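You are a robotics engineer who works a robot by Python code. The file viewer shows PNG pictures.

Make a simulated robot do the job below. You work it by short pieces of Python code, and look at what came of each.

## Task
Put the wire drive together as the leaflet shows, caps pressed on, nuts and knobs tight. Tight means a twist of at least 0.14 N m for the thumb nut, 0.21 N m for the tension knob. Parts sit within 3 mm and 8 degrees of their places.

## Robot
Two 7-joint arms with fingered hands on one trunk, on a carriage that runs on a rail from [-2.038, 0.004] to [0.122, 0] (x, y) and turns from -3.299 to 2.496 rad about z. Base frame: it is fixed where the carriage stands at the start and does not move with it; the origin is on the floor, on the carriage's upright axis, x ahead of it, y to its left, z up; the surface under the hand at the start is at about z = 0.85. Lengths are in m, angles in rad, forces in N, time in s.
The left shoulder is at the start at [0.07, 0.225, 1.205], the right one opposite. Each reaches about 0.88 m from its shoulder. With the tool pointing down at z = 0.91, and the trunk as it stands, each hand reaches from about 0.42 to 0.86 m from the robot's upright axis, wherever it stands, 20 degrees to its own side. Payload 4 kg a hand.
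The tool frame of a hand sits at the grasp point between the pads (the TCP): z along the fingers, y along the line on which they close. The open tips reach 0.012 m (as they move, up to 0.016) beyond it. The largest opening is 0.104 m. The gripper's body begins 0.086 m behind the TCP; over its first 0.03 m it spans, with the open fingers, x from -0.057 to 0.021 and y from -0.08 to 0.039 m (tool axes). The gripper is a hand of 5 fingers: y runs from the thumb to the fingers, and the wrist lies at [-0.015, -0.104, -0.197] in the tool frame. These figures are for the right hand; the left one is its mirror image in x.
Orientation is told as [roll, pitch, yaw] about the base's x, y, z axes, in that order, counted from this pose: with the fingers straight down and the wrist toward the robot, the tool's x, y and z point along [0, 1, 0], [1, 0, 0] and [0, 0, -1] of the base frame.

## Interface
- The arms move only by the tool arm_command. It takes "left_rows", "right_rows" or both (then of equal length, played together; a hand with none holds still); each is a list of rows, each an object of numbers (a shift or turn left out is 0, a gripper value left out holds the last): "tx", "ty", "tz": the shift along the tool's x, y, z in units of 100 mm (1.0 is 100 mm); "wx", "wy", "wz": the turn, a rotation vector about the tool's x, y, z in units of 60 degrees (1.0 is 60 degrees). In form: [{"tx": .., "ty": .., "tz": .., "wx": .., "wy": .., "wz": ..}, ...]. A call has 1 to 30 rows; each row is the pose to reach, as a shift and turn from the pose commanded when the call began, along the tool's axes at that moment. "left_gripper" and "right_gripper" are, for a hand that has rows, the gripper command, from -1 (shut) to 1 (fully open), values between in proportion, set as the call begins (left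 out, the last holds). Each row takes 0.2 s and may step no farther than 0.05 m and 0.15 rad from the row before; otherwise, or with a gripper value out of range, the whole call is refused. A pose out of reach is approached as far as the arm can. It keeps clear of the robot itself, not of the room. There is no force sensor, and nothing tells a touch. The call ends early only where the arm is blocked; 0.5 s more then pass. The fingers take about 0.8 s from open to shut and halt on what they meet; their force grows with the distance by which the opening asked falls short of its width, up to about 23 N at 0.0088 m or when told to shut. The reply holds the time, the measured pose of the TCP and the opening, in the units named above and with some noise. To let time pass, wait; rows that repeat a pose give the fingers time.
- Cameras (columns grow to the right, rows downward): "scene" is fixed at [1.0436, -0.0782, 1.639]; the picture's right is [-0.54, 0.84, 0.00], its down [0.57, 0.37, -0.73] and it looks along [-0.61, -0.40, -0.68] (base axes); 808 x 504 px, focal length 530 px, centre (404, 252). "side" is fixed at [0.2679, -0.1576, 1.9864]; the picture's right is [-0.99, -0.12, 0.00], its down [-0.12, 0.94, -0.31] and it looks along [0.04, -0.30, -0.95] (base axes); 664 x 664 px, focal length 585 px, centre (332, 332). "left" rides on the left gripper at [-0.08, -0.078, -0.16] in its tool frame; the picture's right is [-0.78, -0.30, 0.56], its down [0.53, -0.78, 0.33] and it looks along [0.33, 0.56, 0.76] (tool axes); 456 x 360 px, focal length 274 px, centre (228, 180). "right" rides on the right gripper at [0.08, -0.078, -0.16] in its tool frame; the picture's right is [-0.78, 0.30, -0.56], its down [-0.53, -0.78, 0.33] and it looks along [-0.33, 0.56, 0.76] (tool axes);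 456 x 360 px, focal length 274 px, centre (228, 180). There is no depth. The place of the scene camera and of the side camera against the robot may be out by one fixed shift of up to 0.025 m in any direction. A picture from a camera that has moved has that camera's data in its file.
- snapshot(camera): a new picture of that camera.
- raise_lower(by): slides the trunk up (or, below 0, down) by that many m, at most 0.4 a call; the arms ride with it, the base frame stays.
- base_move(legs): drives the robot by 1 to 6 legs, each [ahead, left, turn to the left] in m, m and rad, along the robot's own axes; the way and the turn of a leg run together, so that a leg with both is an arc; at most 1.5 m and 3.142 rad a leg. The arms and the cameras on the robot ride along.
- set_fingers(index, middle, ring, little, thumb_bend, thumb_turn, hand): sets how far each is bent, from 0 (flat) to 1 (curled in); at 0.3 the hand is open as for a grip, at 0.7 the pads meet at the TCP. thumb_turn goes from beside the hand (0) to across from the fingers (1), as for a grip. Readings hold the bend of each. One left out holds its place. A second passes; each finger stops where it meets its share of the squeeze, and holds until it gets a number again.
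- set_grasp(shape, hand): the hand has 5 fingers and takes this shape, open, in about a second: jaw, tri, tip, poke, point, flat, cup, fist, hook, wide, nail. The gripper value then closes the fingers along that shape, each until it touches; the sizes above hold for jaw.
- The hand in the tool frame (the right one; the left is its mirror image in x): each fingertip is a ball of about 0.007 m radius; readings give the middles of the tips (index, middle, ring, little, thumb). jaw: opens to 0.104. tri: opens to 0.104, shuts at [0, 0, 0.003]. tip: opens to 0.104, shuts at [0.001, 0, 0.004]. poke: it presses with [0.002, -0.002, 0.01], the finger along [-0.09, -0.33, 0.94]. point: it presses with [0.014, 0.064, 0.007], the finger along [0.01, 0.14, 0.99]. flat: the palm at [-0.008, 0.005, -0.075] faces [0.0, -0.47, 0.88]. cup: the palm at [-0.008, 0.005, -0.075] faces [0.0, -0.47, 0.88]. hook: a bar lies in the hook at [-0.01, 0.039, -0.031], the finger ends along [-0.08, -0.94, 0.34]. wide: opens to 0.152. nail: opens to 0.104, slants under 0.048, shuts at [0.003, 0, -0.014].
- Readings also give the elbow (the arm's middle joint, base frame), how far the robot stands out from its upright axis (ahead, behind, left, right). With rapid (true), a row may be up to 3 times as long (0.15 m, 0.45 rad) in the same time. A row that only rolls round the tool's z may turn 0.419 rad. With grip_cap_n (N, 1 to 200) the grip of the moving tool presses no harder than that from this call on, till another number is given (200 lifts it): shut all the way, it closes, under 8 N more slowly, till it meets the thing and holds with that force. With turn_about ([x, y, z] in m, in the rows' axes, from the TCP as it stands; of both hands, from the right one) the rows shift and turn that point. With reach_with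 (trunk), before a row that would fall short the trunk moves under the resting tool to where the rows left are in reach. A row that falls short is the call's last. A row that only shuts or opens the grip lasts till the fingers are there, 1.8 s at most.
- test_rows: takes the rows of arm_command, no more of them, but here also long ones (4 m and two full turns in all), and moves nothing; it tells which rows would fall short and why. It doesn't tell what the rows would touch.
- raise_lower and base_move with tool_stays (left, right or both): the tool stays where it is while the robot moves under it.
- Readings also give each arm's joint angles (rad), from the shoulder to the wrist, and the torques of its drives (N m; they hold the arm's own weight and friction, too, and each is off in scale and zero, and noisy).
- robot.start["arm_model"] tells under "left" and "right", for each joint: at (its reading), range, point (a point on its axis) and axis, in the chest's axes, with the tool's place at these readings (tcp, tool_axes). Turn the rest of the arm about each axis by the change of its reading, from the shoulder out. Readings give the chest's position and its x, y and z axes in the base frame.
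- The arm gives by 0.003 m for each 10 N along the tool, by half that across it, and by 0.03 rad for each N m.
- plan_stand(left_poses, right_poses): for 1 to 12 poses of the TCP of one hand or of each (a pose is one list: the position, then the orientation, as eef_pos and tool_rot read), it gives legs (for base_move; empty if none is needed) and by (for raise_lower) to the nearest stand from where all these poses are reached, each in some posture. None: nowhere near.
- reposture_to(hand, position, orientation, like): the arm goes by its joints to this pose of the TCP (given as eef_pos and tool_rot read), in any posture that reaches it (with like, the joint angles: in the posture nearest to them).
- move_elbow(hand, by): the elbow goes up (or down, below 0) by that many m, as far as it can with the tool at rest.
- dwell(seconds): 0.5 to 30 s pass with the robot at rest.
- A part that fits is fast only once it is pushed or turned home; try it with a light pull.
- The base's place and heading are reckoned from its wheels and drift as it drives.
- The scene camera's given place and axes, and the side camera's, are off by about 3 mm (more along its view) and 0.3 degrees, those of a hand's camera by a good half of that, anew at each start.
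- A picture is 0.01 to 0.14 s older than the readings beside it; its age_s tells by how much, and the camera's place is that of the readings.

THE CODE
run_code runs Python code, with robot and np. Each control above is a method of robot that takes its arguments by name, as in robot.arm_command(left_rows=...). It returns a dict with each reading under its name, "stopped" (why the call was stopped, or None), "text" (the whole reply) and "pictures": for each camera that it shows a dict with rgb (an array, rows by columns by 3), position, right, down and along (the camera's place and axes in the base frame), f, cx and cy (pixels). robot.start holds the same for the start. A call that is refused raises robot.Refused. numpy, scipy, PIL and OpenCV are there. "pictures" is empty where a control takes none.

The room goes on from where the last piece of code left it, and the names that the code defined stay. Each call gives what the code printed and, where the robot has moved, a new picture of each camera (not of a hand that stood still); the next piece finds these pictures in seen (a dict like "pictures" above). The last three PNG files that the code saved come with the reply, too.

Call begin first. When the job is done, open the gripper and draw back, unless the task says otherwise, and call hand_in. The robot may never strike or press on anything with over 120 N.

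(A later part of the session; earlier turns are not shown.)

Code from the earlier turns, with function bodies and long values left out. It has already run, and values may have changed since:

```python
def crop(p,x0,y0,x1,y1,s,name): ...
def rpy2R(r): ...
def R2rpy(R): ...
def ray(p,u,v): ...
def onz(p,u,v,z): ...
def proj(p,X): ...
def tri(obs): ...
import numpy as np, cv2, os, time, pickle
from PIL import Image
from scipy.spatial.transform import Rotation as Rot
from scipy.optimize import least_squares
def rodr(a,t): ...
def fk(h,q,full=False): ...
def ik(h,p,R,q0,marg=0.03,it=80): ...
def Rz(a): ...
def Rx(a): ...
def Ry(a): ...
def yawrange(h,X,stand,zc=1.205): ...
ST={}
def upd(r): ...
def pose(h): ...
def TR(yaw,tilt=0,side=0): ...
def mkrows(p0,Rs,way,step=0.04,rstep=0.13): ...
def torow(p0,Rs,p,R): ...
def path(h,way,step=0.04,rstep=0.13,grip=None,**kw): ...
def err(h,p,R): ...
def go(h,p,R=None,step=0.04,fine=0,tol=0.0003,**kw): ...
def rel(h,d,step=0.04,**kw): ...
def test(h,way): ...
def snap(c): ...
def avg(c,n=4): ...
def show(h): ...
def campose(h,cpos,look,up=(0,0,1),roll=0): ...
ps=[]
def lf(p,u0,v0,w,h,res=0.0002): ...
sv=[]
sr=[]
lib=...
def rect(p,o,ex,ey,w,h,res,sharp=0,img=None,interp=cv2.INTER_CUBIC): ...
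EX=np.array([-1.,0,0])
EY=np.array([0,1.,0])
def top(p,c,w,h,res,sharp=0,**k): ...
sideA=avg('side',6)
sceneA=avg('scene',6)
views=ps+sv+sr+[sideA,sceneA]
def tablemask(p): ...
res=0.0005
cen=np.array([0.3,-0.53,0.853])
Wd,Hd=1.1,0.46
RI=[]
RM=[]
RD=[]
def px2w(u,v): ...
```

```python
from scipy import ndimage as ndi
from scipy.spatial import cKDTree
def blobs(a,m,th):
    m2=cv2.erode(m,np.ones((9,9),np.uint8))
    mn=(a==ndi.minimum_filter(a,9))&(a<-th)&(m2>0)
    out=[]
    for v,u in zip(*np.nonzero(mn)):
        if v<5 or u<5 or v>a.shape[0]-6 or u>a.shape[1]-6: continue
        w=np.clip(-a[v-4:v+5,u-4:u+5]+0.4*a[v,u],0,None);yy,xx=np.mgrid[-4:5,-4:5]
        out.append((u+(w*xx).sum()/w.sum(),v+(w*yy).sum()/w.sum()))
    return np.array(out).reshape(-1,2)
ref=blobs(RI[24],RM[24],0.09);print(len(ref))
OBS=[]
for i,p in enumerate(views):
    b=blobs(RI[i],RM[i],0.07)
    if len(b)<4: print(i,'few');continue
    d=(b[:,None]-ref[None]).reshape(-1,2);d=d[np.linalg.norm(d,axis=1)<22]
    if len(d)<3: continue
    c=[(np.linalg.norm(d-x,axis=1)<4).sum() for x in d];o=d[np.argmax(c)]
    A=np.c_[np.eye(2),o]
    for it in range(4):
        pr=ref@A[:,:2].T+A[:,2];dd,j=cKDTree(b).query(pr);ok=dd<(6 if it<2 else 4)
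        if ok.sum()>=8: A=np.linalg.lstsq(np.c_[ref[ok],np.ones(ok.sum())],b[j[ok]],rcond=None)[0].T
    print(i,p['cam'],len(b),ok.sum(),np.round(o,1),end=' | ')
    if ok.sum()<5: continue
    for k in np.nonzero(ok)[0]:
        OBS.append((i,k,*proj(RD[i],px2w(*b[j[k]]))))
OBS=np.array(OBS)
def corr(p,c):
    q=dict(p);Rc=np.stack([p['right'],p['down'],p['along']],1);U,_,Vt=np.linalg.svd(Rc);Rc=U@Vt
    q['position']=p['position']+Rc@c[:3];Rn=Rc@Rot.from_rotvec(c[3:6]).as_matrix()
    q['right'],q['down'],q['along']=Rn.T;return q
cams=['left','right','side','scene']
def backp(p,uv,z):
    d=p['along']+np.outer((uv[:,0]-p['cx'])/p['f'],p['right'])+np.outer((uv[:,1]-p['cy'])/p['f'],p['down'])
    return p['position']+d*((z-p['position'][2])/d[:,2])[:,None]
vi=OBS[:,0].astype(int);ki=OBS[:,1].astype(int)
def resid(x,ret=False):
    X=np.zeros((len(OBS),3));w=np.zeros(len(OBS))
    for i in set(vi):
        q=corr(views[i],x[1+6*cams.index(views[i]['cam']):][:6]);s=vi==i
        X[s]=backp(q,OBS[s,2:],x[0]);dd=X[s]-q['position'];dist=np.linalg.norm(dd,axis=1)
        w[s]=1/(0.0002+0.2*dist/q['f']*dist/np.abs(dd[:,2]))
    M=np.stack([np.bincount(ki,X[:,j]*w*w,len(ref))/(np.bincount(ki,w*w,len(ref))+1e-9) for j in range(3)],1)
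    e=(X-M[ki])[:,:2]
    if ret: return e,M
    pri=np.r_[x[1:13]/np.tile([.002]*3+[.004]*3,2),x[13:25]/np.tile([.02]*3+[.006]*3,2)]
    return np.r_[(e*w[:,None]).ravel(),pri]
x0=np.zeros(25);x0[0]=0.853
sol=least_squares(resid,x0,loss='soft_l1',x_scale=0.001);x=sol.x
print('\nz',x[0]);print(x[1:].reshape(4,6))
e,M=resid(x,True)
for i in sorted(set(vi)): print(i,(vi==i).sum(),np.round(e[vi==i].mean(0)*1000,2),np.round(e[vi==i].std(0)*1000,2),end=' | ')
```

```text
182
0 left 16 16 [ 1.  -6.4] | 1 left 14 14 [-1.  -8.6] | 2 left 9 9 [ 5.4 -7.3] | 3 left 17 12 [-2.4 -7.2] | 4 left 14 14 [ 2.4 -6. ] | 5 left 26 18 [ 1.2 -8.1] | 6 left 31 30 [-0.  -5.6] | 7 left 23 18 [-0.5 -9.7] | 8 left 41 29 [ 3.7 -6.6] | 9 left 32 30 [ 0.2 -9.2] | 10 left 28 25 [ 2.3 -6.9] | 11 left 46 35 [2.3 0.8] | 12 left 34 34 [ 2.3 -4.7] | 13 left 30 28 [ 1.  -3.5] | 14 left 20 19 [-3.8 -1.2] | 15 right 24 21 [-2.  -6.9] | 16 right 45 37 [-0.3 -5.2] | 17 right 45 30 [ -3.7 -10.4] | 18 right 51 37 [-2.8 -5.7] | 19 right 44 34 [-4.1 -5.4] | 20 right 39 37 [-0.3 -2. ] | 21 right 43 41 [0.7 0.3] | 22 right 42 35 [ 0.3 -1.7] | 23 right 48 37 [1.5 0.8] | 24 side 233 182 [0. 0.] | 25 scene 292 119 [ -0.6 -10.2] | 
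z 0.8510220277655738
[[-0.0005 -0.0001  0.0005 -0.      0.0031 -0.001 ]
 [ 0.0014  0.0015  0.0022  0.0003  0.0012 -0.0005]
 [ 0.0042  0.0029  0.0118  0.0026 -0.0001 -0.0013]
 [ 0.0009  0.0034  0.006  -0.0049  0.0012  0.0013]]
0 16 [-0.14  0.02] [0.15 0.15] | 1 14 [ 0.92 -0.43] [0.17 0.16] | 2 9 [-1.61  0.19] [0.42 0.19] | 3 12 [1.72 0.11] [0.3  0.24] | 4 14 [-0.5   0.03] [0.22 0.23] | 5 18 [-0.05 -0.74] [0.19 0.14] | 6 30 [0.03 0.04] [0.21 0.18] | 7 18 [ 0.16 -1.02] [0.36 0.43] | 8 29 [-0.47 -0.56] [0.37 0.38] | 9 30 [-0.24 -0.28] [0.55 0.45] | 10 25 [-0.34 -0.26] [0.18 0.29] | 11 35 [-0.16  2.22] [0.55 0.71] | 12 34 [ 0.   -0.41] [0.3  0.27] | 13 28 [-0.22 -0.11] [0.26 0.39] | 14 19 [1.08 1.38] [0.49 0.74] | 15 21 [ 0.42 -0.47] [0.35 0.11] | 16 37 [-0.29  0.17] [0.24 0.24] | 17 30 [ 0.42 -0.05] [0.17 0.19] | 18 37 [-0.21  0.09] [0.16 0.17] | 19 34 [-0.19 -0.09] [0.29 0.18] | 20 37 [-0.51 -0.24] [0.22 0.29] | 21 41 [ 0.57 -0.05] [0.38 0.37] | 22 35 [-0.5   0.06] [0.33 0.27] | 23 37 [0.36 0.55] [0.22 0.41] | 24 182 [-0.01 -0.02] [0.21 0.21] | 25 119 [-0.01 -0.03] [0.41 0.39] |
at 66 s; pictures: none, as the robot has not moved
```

```python
CC={c:x[1+6*i:7+6*i].copy() for i,c in enumerate(cams)};ZT=x[0]
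nv=len(views)
def vcorr(p,c):
    # per-view pose error: world shift + turn about the camera
    q=dict(p);Rw=Rot.from_rotvec(c[3:]).as_matrix();q['position']=p['position']+c[:3]
    for k in('right','down','along'):q[k]=Rw@p[k]
    return q
def mk(x,i):
    q=corr(views[i],x[1+6*cams.index(views[i]['cam']):][:6])
    return vcorr(q,x[25+6*i:31+6*i]) if i<24 else q
def resid2(x,ret=False):
    X=np.zeros((len(OBS),3));w=np.zeros(len(OBS))
    for i in range(nv):
        q=mk(x,i);s=vi==i
        X[s]=backp(q,OBS[s,2:],x[0]);dd=X[s]-q['position'];dist=np.linalg.norm(dd,axis=1)
        w[s]=1/(0.0001+0.1*dist/q['f']*dist/np.abs(dd[:,2]))
    M=np.stack([np.bincount(ki,X[:,j]*w*w,len(ref))/(np.bincount(ki,w*w,len(ref))+1e-9) for j in range(3)],1)
    e=(X-M[ki])[:,:2]
    if ret: return e,M
    pri=np.r_[x[1:13]/np.tile([.002]*3+[.004]*3,2),x[13:25]/np.tile([.02]*3+[.006]*3,2),x[25:]/np.tile([.0007]*3+[.002]*3,24)]
    return np.r_[(e*w[:,None]).ravel(),pri]
t=time.time()
sol=least_squares(resid2,np.r_[x,np.zeros(144)],loss='soft_l1',f_scale=1.5,x_scale=0.001,max_nfev=15);x2=sol.x
print(time.time()-t,'z',x2[0]);print(x2[1:25].reshape(4,6));print(np.round(x2[25:].reshape(24,6)*1000,1))
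e,M=resid2(x2,True);print(e.std(0))
V=[mk(x2,i) for i in range(nv)]
def hp(p,z,c=(0.28,-0.48),w=0.26,h=0.12,res=0.0005):
    g=np.log(p['rgb'].astype(np.float32).sum(2)+10);a=top(p,(*c,z),w,h,res,img=g)
    return cv2.GaussianBlur(a,(0,0),1)-cv2.GaussianBlur(a,(0,0),6)
for a,b in[(8,20),(9,21),(10,19),(9,20)]:
    zs=np.arange(0.89,0.93,0.0005);cs=[(hp(V[a],z,w=.18,h=.04,c=(0.28,-0.495))*hp(V[b],z,w=.18,h=.04,c=(0.28,-0.495))).mean() for z in zs];print(a,b,zs[np.argmax(cs)],max(cs))
```

```text
13.047857761383057 z 0.8517422466187448
[[-0.0009 -0.0006  0.     -0.0013  0.0027 -0.0005]
 [ 0.0009  0.0008  0.0012 -0.0003  0.0029 -0.001 ]
 [ 0.003  -0.0004  0.0109 -0.0001  0.0004 -0.001 ]
 [-0.0002  0.0042  0.0057 -0.0041  0.002   0.0015]]
[[ 0.   0.1  0.1  0.3 -0.4 -0.8]
 [-0.9  0.3  0.6  0.7  0.8  0.1]
 [ 0.6  0.1  0.3  0.1 -2.2 -0.6]
 [-0.5  0.  -0.5  0.2  2.2 -1.8]
 [ 0.2 -0.   0.3 -0.2 -0.1  1.9]
 [ 0.2  0.4 -0.9  1.2 -0.5  0.1]
 [ 0.2 -0.2  0.3  0.6  0.5 -0.4]
 [-0.3  0.  -0.4  1.4 -0.2  0.4]
 [ 0.7  0.1 -0.4  0.4  0.7  0.6]
 [-0.6  0.4 -0.9  0.3 -0.4  1.4]
 [ 0.2 -0.2 -0.5  0.2 -1.4 -1. ]
 [ 0.2 -0.5  0.9 -1.6 -0.6 -4.9]
 [ 0.2 -0.1  0.3  0.2  0.1  0.7]
 [-0.1  0.4  0.8 -0.2 -0.9  0.4]
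 [-0.  -0.4  0.1 -0.9  3.6  2.1]
 [-0.3  0.3 -0.1  0.5  0.3 -1. ]
 [ 0.5 -0.4 -0.5  0.   1.3  0.9]
 [-0.2  0.1  0.2  0.8  0.7  0.3]
 [ 0.   0.1  0.   0.1 -0.6  0.3]
 [-0.  -0.2 -0.7 -0.3 -0.5 -0.5]
 [ 0.6 -0.3 -0.3  0.3  0.   0.5]
 [-0.6  0.2  0.6  0.3  0.3 -0.6]
 [ 0.1  0.1  0.3 -0.3 -1.2  0.2]
 [-0.4 -0.3  0.2 -0.7 -0.2 -0.2]]
[0.0002 0.0002]
8 20 0.9059999999999983 0.0029147074
9 21 0.9029999999999986 0.001504691
10 19 0.9054999999999983 0.0028826538
9 20 0.9039999999999985 0.0032795174
at 66 s; pictures: none, as the robot has not moved
```

```python
ZP=0.905
def grid(im,c,w,h,res,step=0.01,col=(0,255,255)):
    im=im.copy()
    for xx in np.arange(np.ceil((c[0]-w/2)/step),(c[0]+w/2)/step)*step:
        u=int(round((c[0]+w/2-xx)/res));cv2.line(im,(u,0),(u,8),col,1)
        if abs(xx/step/2-round(xx/step/2))<.01:cv2.putText(im,'%.0f'%(xx*1000),(u-12,20),0,0.38,col,1)
    for yy in np.arange(np.ceil((c[1]-h/2)/step),(c[1]+h/2)/step)*step:
        v=int(round((yy-c[1]+h/2)/res));cv2.line(im,(0,v),(8,v),col,1)
        if abs(yy/step/2-round(yy/step/2))<.01:cv2.putText(im,'%.0f'%(yy*1000),(10,v+4),0,0.38,col,1)
    return im
c=(0.275,-0.475,ZP)
Image.fromarray(np.vstack([grid(top(V[i],c,0.29,0.135,0.00025),c,0.29,0.135,0.00025) for i in (9,20)])).save('a.png')
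Image.fromarray(np.vstack([cv2.resize(V[19]['rgb'][90:270,0:230],None,fx=5,fy=5,interpolation=cv2.INTER_CUBIC)])).save('b.png')
Image.fromarray(np.vstack([cv2.resize(V[23]['rgb'][0:260,0:250],None,fx=5,fy=5,interpolation=cv2.INTER_CUBIC)])).save('c.png')
```

```text
at 66 s; pictures: a.png, b.png, c.png
```

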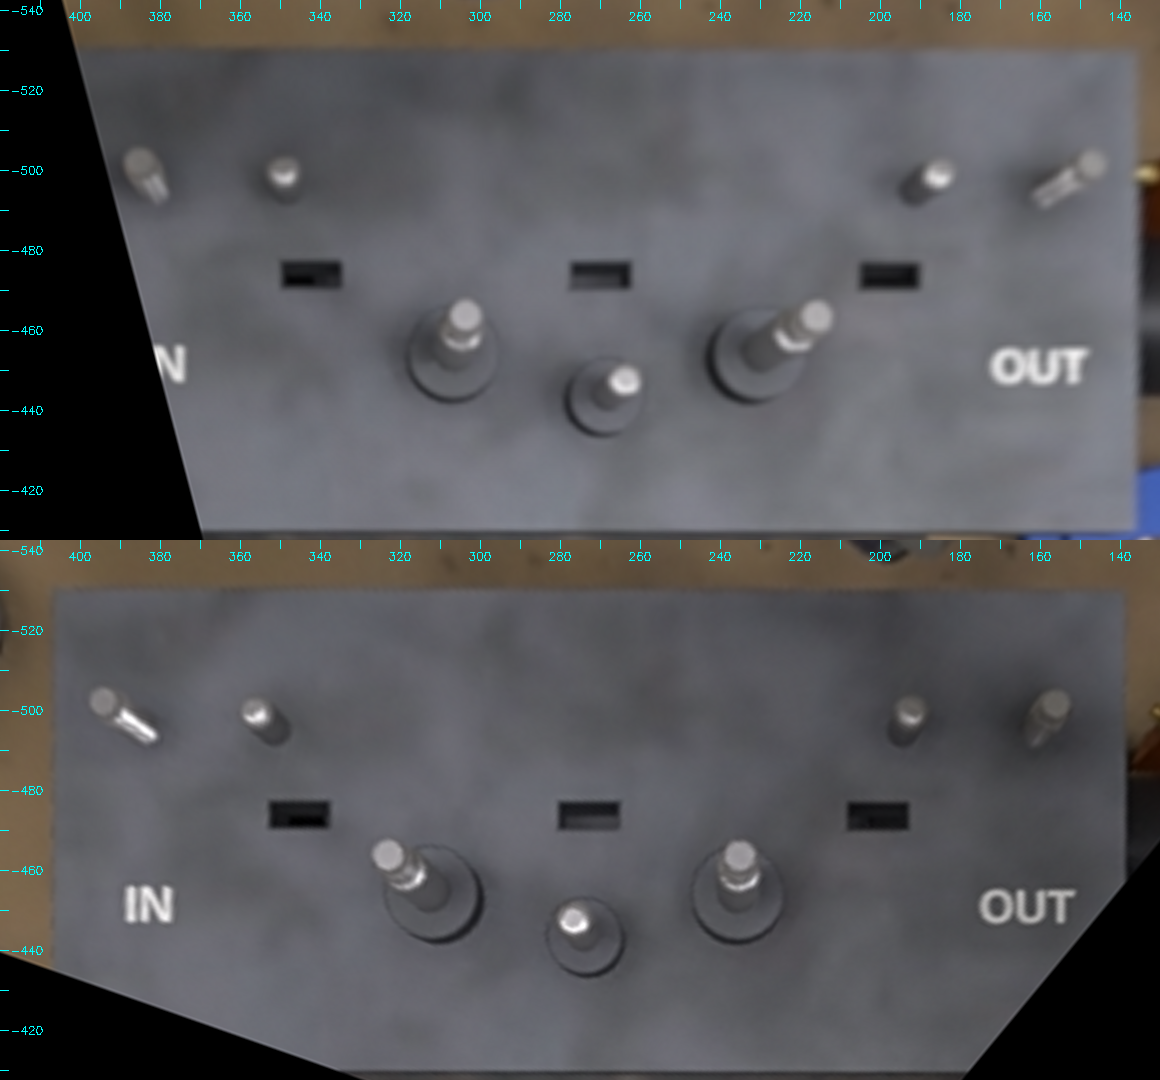

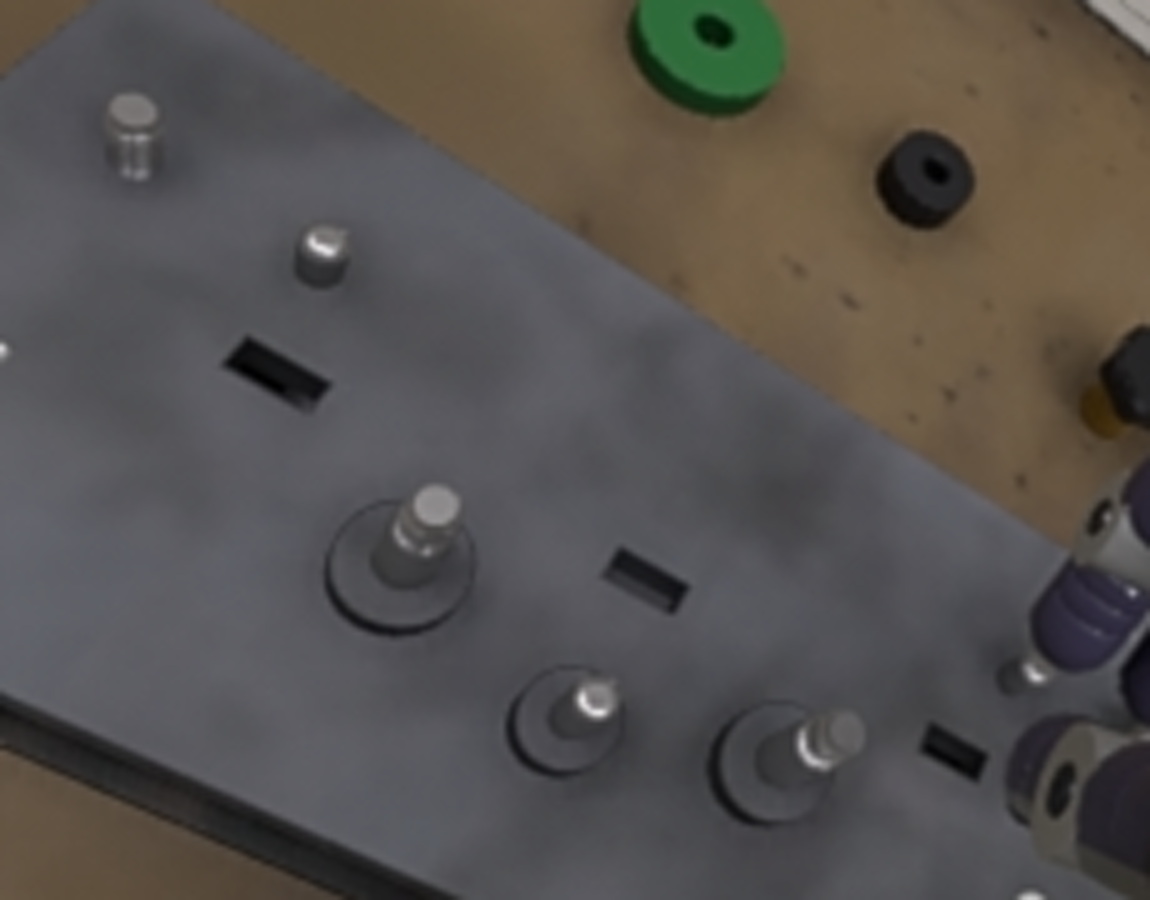

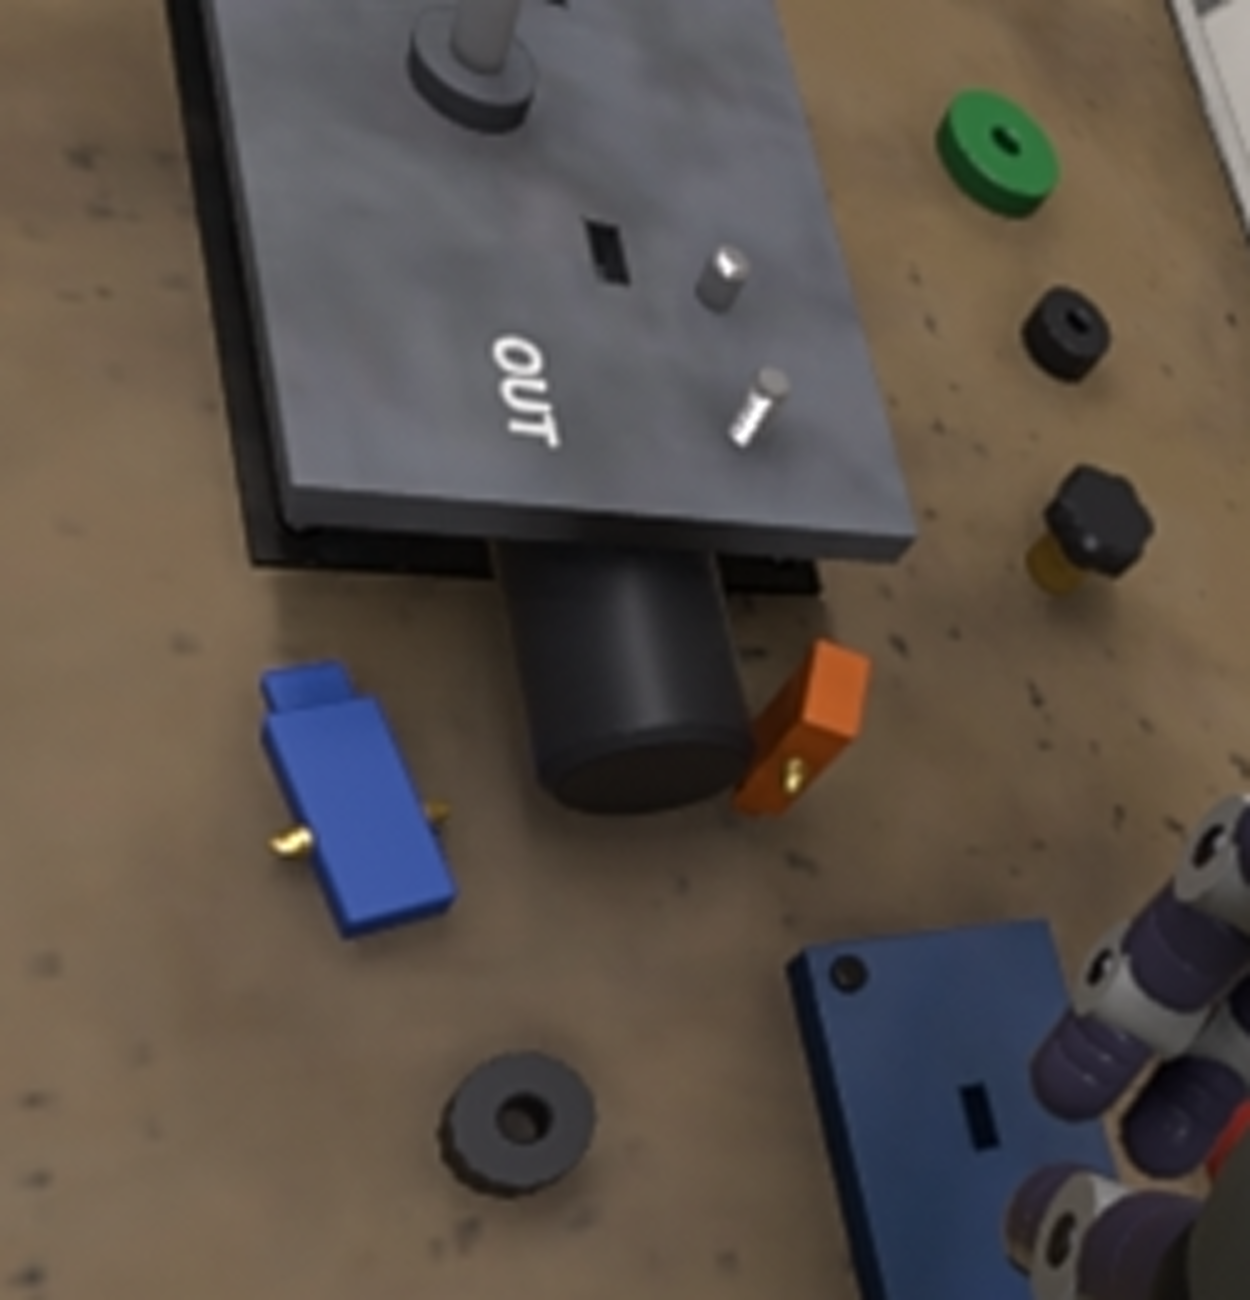

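```python
def gray(p): return p['rgb'].astype(np.float32).mean(2)
def blobc(p,X,w,h,dark=True,res=0.0002,mar=0.004):
    X=np.array(X,float)
    for it in range(3):
        uv=proj(p,X)
        H_,W_=p['rgb'].shape[:2]
        a=top(p,X,w+2*mar,h+2*mar,res,img=gray(p))
        if (a==0).any(): return None
        bg=np.median(np.r_[a[0],a[-1],a[:,0],a[:,-1]])
        d=(bg-a) if dark else (a-bg)
        th=(0.22*bg) if dark else 0.4*d.max()
        m=d>th
        if dark:
            lab,n=ndi.label(m)
            if n==0:return None
            m=lab==1+np.argmax(ndi.sum(m,lab,range(1,n+1)))
        if m.sum()<20:return None
        vv,uu=np.nonzero(m)
        cu=(np.percentile(uu,2)+np.percentile(uu,98))/2;cv_=(np.percentile(vv,2)+np.percentile(vv,98))/2
        X=X+EX*(cu*res-w/2-mar)+EY*(cv_*res-h/2-mar)
    sz=((np.percentile(uu,98)-np.percentile(uu,2))*res,(np.percentile(vv,98)-np.percentile(vv,2))*res)
    if abs(sz[0]-w)>0.003 or abs(sz[1]-h)>0.003:return None
    return proj(p,X),sz
feats={'sL':((0.343,-0.473),0.0145,0.0065,True),'sM':((0.271,-0.473),0.0145,0.0065,True),'sR':((0.199,-0.473),0.0145,0.0065,True),'IN':((0.381,-0.45),0.011,0.008,False),'OUT':((0.163,-0.45),0.022,0.008,False)}
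PO={}
for k,(c,w,h,dk) in feats.items():
    ob=[]
    for i in range(6,26):
        b=blobc(V[i],(*c,0.910),w,h,dk)
        if b: ob.append((i,b[0]))
    X,e=tri([(V[i],*uv) for i,uv in ob]);PO[k]=ob
    print(k,X,[(i,a) for (i,_),a in zip(ob,e)])
```

```text
sL [ 0.3418 -0.4713  0.9135] [(7, 0.0001), (8, 0.0001), (9, 0.0001), (11, 0.0001), (19, 0.0001), (20, 0.0), (21, 0.0)]
sM [ 0.2717 -0.471   0.9137] [(7, 0.0001), (8, 0.0001), (9, 0.0001), (10, 0.0001), (19, 0.0001), (20, 0.0001), (21, 0.0001), (24, 0.0001)]
sR [ 0.202  -0.4709  0.9138] [(8, 0.0001), (9, 0.0001), (10, 0.0001), (18, 0.0001), (19, 0.0001), (20, 0.0001), (21, 0.0), (23, 0.0002), (24, 0.0002), (25, 0.0003)]
IN [ 0.378  -0.4493  0.9138] [(7, 0.0002), (8, 0.0004), (10, 0.0015), (11, 0.0003), (20, 0.0003), (21, 0.0003), (24, 0.0002)]
OUT [ 0.1663 -0.449   0.914 ] [(8, 0.0001), (9, 0.0), (10, 0.0001), (18, 0.0001), (19, 0.0001), (21, 0.0002), (23, 0.0001), (24, 0.0001), (25, 0.0002)]
at 66 s; pictures: none, as the robot has not moved
```

```python
ZP=0.9138;ZT=0.8517
m9={'studL':(385,-502),'pinL':(349,-499),'shL':(303.5,-464),'shP':(264,-447.5),'shR':(216,-463.5),'pinR':(185.5,-499),'studR':(147,-501.5)}
m20={'studL':(394,-502),'pinL':(356,-499),'shL':(323,-464),'shP':(277,-447.5),'shR':(235,-463.5),'pinR':(192.5,-499.5),'studR':(156,-501.5)}
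PIN={}
for k in m9:
    X,e=tri([(V[9],*proj(V[9],(m9[k][0]/1e3,m9[k][1]/1e3,0.905))),(V[20],*proj(V[20],(m20[k][0]/1e3,m20[k][1]/1e3,0.905)))]);PIN[k]=X;print(k,X,e,round(X[2]-ZP,4))
lib=r'''
def circ(c,r,R=None,n=48):
    a=np.linspace(0,2*np.pi,n+1);P=np.stack([r*np.cos(a),r*np.sin(a),0*a],1)
    return np.asarray(c)+(P if R is None else P@R.T)
def zoom(p,X,half=40,s=6,curves=(),pts=(),sharp=0.8,gain=1.0):
    uv=proj(p,X) if len(X)==3 else np.array(X,float)
    hx,hy=(half,half) if np.isscalar(half) else half
    M=np.array([[s,0,-(uv[0]-hx-0.5)*s-0.5],[0,s,-(uv[1]-hy-0.5)*s-0.5]],float)
    im=p['rgb'].astype(np.float32)*gain;im=im+sharp*(im-cv2.GaussianBlur(im,(0,0),1.2))
    im=np.clip(cv2.warpAffine(im,M,(int(2*hx*s),int(2*hy*s)),flags=cv2.INTER_CUBIC),0,255).astype(np.uint8)
    f=lambda P:((proj(p,P)-uv+[hx,hy])*s-0.5)
    cols=[(0,255,255),(255,255,0),(255,0,255),(0,255,0),(255,128,0)]
    for i,c in enumerate(curves):
        col=cols[0]
        if isinstance(c,tuple): c,col=c[0],cols[c[1]]
        cv2.polylines(im,[np.round(f(c)*16).astype(np.int32)],False,col,1,cv2.LINE_AA,4)
    for q in pts:
        u=np.round(f(q)).astype(int);cv2.drawMarker(im,(int(u[0]),int(u[1])),(255,0,255),cv2.MARKER_CROSS,9,1)
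    return im
def sheet(ims,n,name='a.png'):
    h=max(i.shape[0] for i in ims);w=max(i.shape[1] for i in ims)
    ims=[np.pad(i,((0,h-i.shape[0]),(0,w-i.shape[1]),(0,0))) for i in ims]
    while len(ims)%n: ims.append(np.zeros_like(ims[0]))
    Image.fromarray(np.vstack([np.hstack(ims[i:i+n]) for i in range(0,len(ims),n)])).save(name)
'''
open('lib4.py','w').write(lib);exec(lib)
ims=[]
for k,vs in [('studL',(14,20,9,7)),('pinL',(14,20,9,7)),('shL',(8,21,9,7)),('shP',(8,21,9,10)),('studR',(16,23,8,21))]:
    X=PIN[k]
    for i in vs: ims.append(zoom(V[i],X-[0,0,0.008],22,6,[circ(X,0.003),circ([X[0],X[1],ZP],0.004)],gain=1.4))
sheet(ims,4)
```

```text
studL [ 0.3796 -0.4917  0.9296] [0.0, 0.0] 0.0158
pinL [ 0.3473 -0.491   0.9246] [0.0, 0.0] 0.0108
shL [ 0.3077 -0.4508  0.9532] [0.0, 0.0] 0.0394
shP [ 0.2721 -0.4402  0.9393] [0.0, 0.0] 0.0255
shR [ 0.2358 -0.4506  0.9524] [0.0, 0.0] 0.0386
pinR [ 0.1961 -0.4911  0.9249] [0.0002, 0.0002] 0.0111
studR [ 0.1639 -0.4911  0.9299] [0.0, 0.0] 0.0161
at 66 s; pictures: a.png
```

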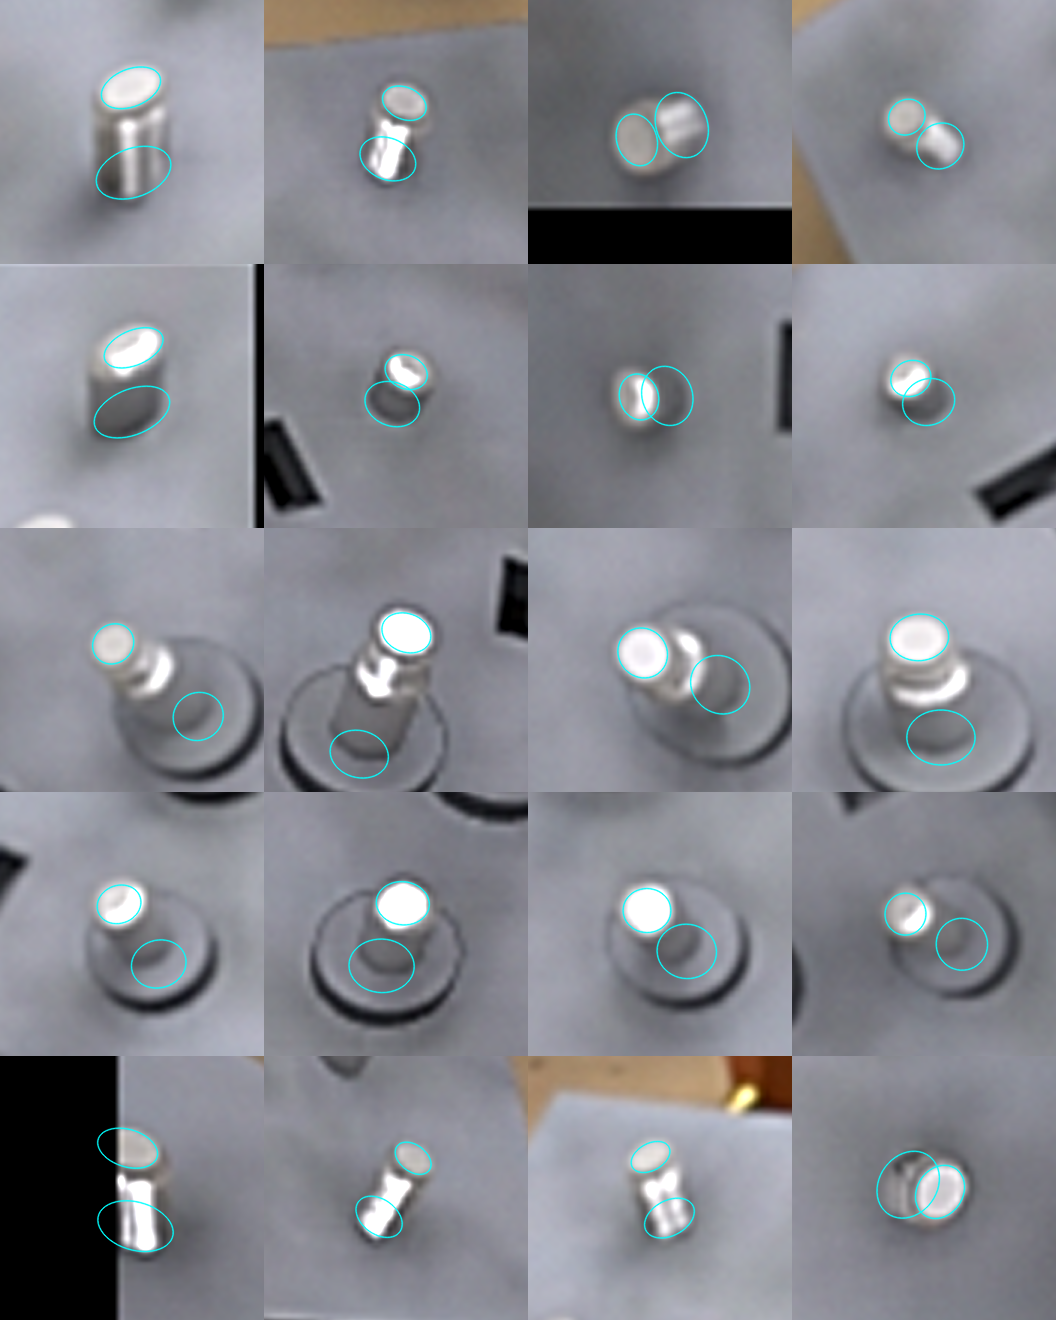

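```python
def grip(h,g,cap=None,n=1,**kw):
    a={h+'_rows':[{'tx':0.0}]*n,h+'_gripper':float(g)}
    if cap is not None:a['grip_cap_n']=cap
    return upd(robot.arm_command(**a,**kw))
FT={}
for sh in('tri','tip','nail'):
    upd(robot.set_grasp(shape=sh,hand='left'));FT[sh]=[]
    for g in(1,0.5,0.2,0,-0.2,-0.4,-0.6,-0.8,-1):
        grip('left',g);t=np.array(ST['left_fingertips']);FT[sh].append((g,ST['left_gripper_width'],t))
        print(sh,g,ST['left_gripper_width'],np.round(t*1000,1).tolist(),ST['left_bend'])
    if sh=='tri': pA=snap('left')
    if sh=='tip': pB=snap('left')
pC=snap('left')
sheet([zoom(q,(200,220),(90,90),2.5) for q in(pA,pB,pC)],3)
```

```text
tri 1 0.0971 [[-8.4, 56.2, 4.1], [8.9, 58.7, 4.6], [24.7, -7.4, -54.7], [36.5, -9.6, -61.5], [0.2, -58.9, 0.9]] [0.31, 0.3, 0.95, 0.96, 0.34, 0.97]
tri 0.5 0.0799 [[-8.4, 46.6, 3.9], [8.7, 45.7, 4.2], [24.7, -7.4, -54.7], [35.6, -8.1, -62.4], [1.3, -46.8, 3.2]] [0.4, 0.4, 0.95, 0.96, 0.39, 0.99]
tri 0.2 0.0625 [[-9.6, 38.3, 3.8], [9.1, 38.0, 3.4], [24.7, -7.4, -54.7], [35.6, -8.1, -62.4], [-0.1, -39.2, 2.7]] [0.46, 0.46, 0.95, 0.96, 0.46, 1.0]
tri 0 0.0519 [[-8.6, 33.0, 4.1], [8.4, 33.2, 3.7], [24.7, -7.4, -54.7], [35.6, -8.1, -62.4], [-0.7, -33.7, 3.5]] [0.5, 0.5, 0.95, 0.96, 0.51, 1.0]
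tri -0.2 0.0409 [[-9.5, 28.8, 4.5], [8.3, 28.0, 4.1], [24.7, -7.4, -54.7], [35.6, -8.1, -62.4], [0.2, -28.6, 3.6]] [0.54, 0.54, 0.95, 0.96, 0.54, 1.0]
tri -0.4 0.0318 [[-8.7, 21.7, 4.5], [8.8, 22.3, 3.4], [24.7, -7.4, -54.7], [35.6, -8.1, -62.4], [0.2, -23.5, 3.4]] [0.58, 0.59, 0.95, 0.96, 0.57, 1.0]
tri -0.6 0.0221 [[-9.1, 16.9, 3.7], [9.2, 17.5, 3.8], [24.7, -7.4, -54.7], [35.6, -8.1, -62.4], [-0.1, -17.8, 1.2]] [0.62, 0.62, 0.95, 0.96, 0.61, 1.0]
tri -0.8 0.0113 [[-7.5, 11.0, 3.8], [9.2, 10.7, 3.0], [24.9, -6.1, -55.5], [36.3, -8.1, -63.4], [0.2, -9.4, 2.1]] [0.68, 0.69, 0.96, 0.97, 0.65, 1.0]
tri -1 0.0 [[-9.3, 3.2, 3.6], [9.3, 2.8, 4.5], [24.9, -6.1, -55.5], [36.8, -8.4, -62.2], [0.0, -4.9, 2.6]] [0.7, 0.71, 0.96, 0.96, 0.7, 1.0]
tip 1 0.0945 [[-1.7, 53.5, 4.4], [8.4, -4.2, -47.4], [24.6, -6.2, -54.9], [36.3, -8.3, -62.2], [-0.4, -59.9, 0.6]] [0.32, 0.93, 0.95, 0.97, 0.34, 0.97]
tip 0.5 0.0778 [[-0.2, 46.1, 3.9], [8.4, -4.2, -47.4], [24.6, -6.2, -54.9], [36.3, -8.3, -62.2], [-0.8, -46.9, 3.5]] [0.39, 0.93, 0.95, 0.96, 0.41, 0.99]
tip 0.2 0.0636 [[0.2, 38.9, 4.1], [8.4, -4.2, -47.4], [24.6, -6.2, -54.9], [36.3, -8.3, -62.2], [0.5, -39.3, 2.8]] [0.45, 0.93, 0.95, 0.96, 0.45, 1.0]
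tip 0 0.0519 [[-0.6, 32.9, 3.6], [8.4, -4.2, -47.4], [24.6, -6.2, -54.9], [36.3, -8.3, -62.2], [0.3, -33.8, 3.0]] [0.5, 0.93, 0.95, 0.96, 0.5, 1.0]
tip -0.2 0.0412 [[0.5, 27.1, 3.7], [8.4, -4.2, -47.4], [24.6, -6.2, -54.9], [37.5, -7.4, -62.3], [-0.2, -29.2, 3.4]] [0.54, 0.93, 0.95, 0.96, 0.53, 1.0]
tip -0.4 0.0306 [[-0.9, 17.4, 3.3], [8.9, -3.4, -48.7], [24.9, -7.1, -56.0], [35.7, -8.2, -62.1], [0.1, -20.9, 2.8]] [0.62, 0.94, 0.96, 0.97, 0.58, 1.0]
tip -0.6 0.0194 [[-0.3, 17.5, 4.0], [8.8, -4.2, -47.4], [25.2, -6.9, -54.4], [35.9, -8.2, -61.2], [0.1, -18.7, 3.4]] [0.62, 0.93, 0.95, 0.96, 0.62, 1.0]
tip -0.8 0.0095 [[-1.7, 6.8, 2.5], [8.9, -4.4, -50.1], [24.9, -7.1, -58.3], [35.7, -7.8, -64.2], [0.6, -6.6, 0.9]] [0.71, 0.95, 0.97, 0.98, 0.67, 1.0]
tip -1 0.0001 [[-2.4, 1.6, 2.9], [8.9, -4.4, -50.1], [24.9, -7.1, -58.3], [35.7, -7.8, -64.2], [1.3, -5.5, 3.7]] [0.7, 0.95, 0.97, 0.97, 0.7, 1.0]
nail 1 0.0979 [[0.0, 58.5, 2.2], [8.7, -4.4, -47.1], [24.8, -7.3, -55.2], [37.4, -7.8, -62.1], [-0.2, -59.1, 2.5]] [0.3, 0.93, 0.95, 0.96, 0.34, 0.97]
nail 0.5 0.0763 [[-0.2, 46.0, 3.7], [8.7, -4.4, -47.1], [24.8, -7.3, -55.2], [37.4, -7.8, -62.1], [-0.1, -46.3, 3.1]] [0.4, 0.93, 0.95, 0.96, 0.41, 0.99]
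nail 0.2 0.0629 [[0.5, 36.8, -3.3], [8.7, -4.4, -47.1], [24.8, -7.3, -55.2], [35.3, -8.5, -61.0], [-0.9, -37.9, -3.7]] [0.49, 0.93, 0.95, 0.96, 0.39, 1.0]
nail 0 0.0409 [[-2.0, 23.4, -12.0], [9.4, -4.3, -51.0], [25.4, -7.2, -59.3], [36.3, -7.7, -65.0], [0.6, -24.6, -11.5]] [0.68, 0.96, 0.97, 0.99, 0.38, 1.0]
nail -0.2 0.0421 [[-0.5, 28.7, -13.3], [9.3, -4.3, -47.1], [24.7, -6.6, -54.9], [36.6, -8.3, -62.5], [-1.3, -27.9, -15.0]] [0.64, 0.93, 0.95, 0.96, 0.42, 1.0]
nail -0.4 0.0307 [[-2.2, 21.8, -14.5], [9.3, -4.3, -47.1], [24.7, -6.6, -54.9], [37.3, -7.9, -62.0], [-2.7, -23.3, -14.9]] [0.7, 0.93, 0.95, 0.96, 0.5, 1.0]
nail -0.6 0.0198 [[-3.0, 16.8, -14.2], [8.5, -4.1, -47.9], [25.0, -7.1, -56.4], [35.6, -8.3, -62.5], [-1.9, -18.1, -14.8]] [0.72, 0.93, 0.95, 0.96, 0.5, 1.0]
nail -0.8 0.0101 [[-3.7, 12.0, -13.9], [9.1, -3.9, -47.3], [25.9, -6.9, -54.2], [35.6, -8.3, -62.5], [-3.0, -13.2, -15.3]] [0.74, 0.93, 0.95, 0.96, 0.5, 1.0]
nail -1 0.0001 [[-3.7, 3.7, -13.6], [9.4, -3.5, -50.1], [25.5, -6.6, -58.1], [36.2, -8.7, -63.7], [-1.9, -6.2, -14.7]] [0.77, 0.95, 0.97, 0.98, 0.52, 1.0]
at 99 s; pictures: scene, left, side, a.png
```

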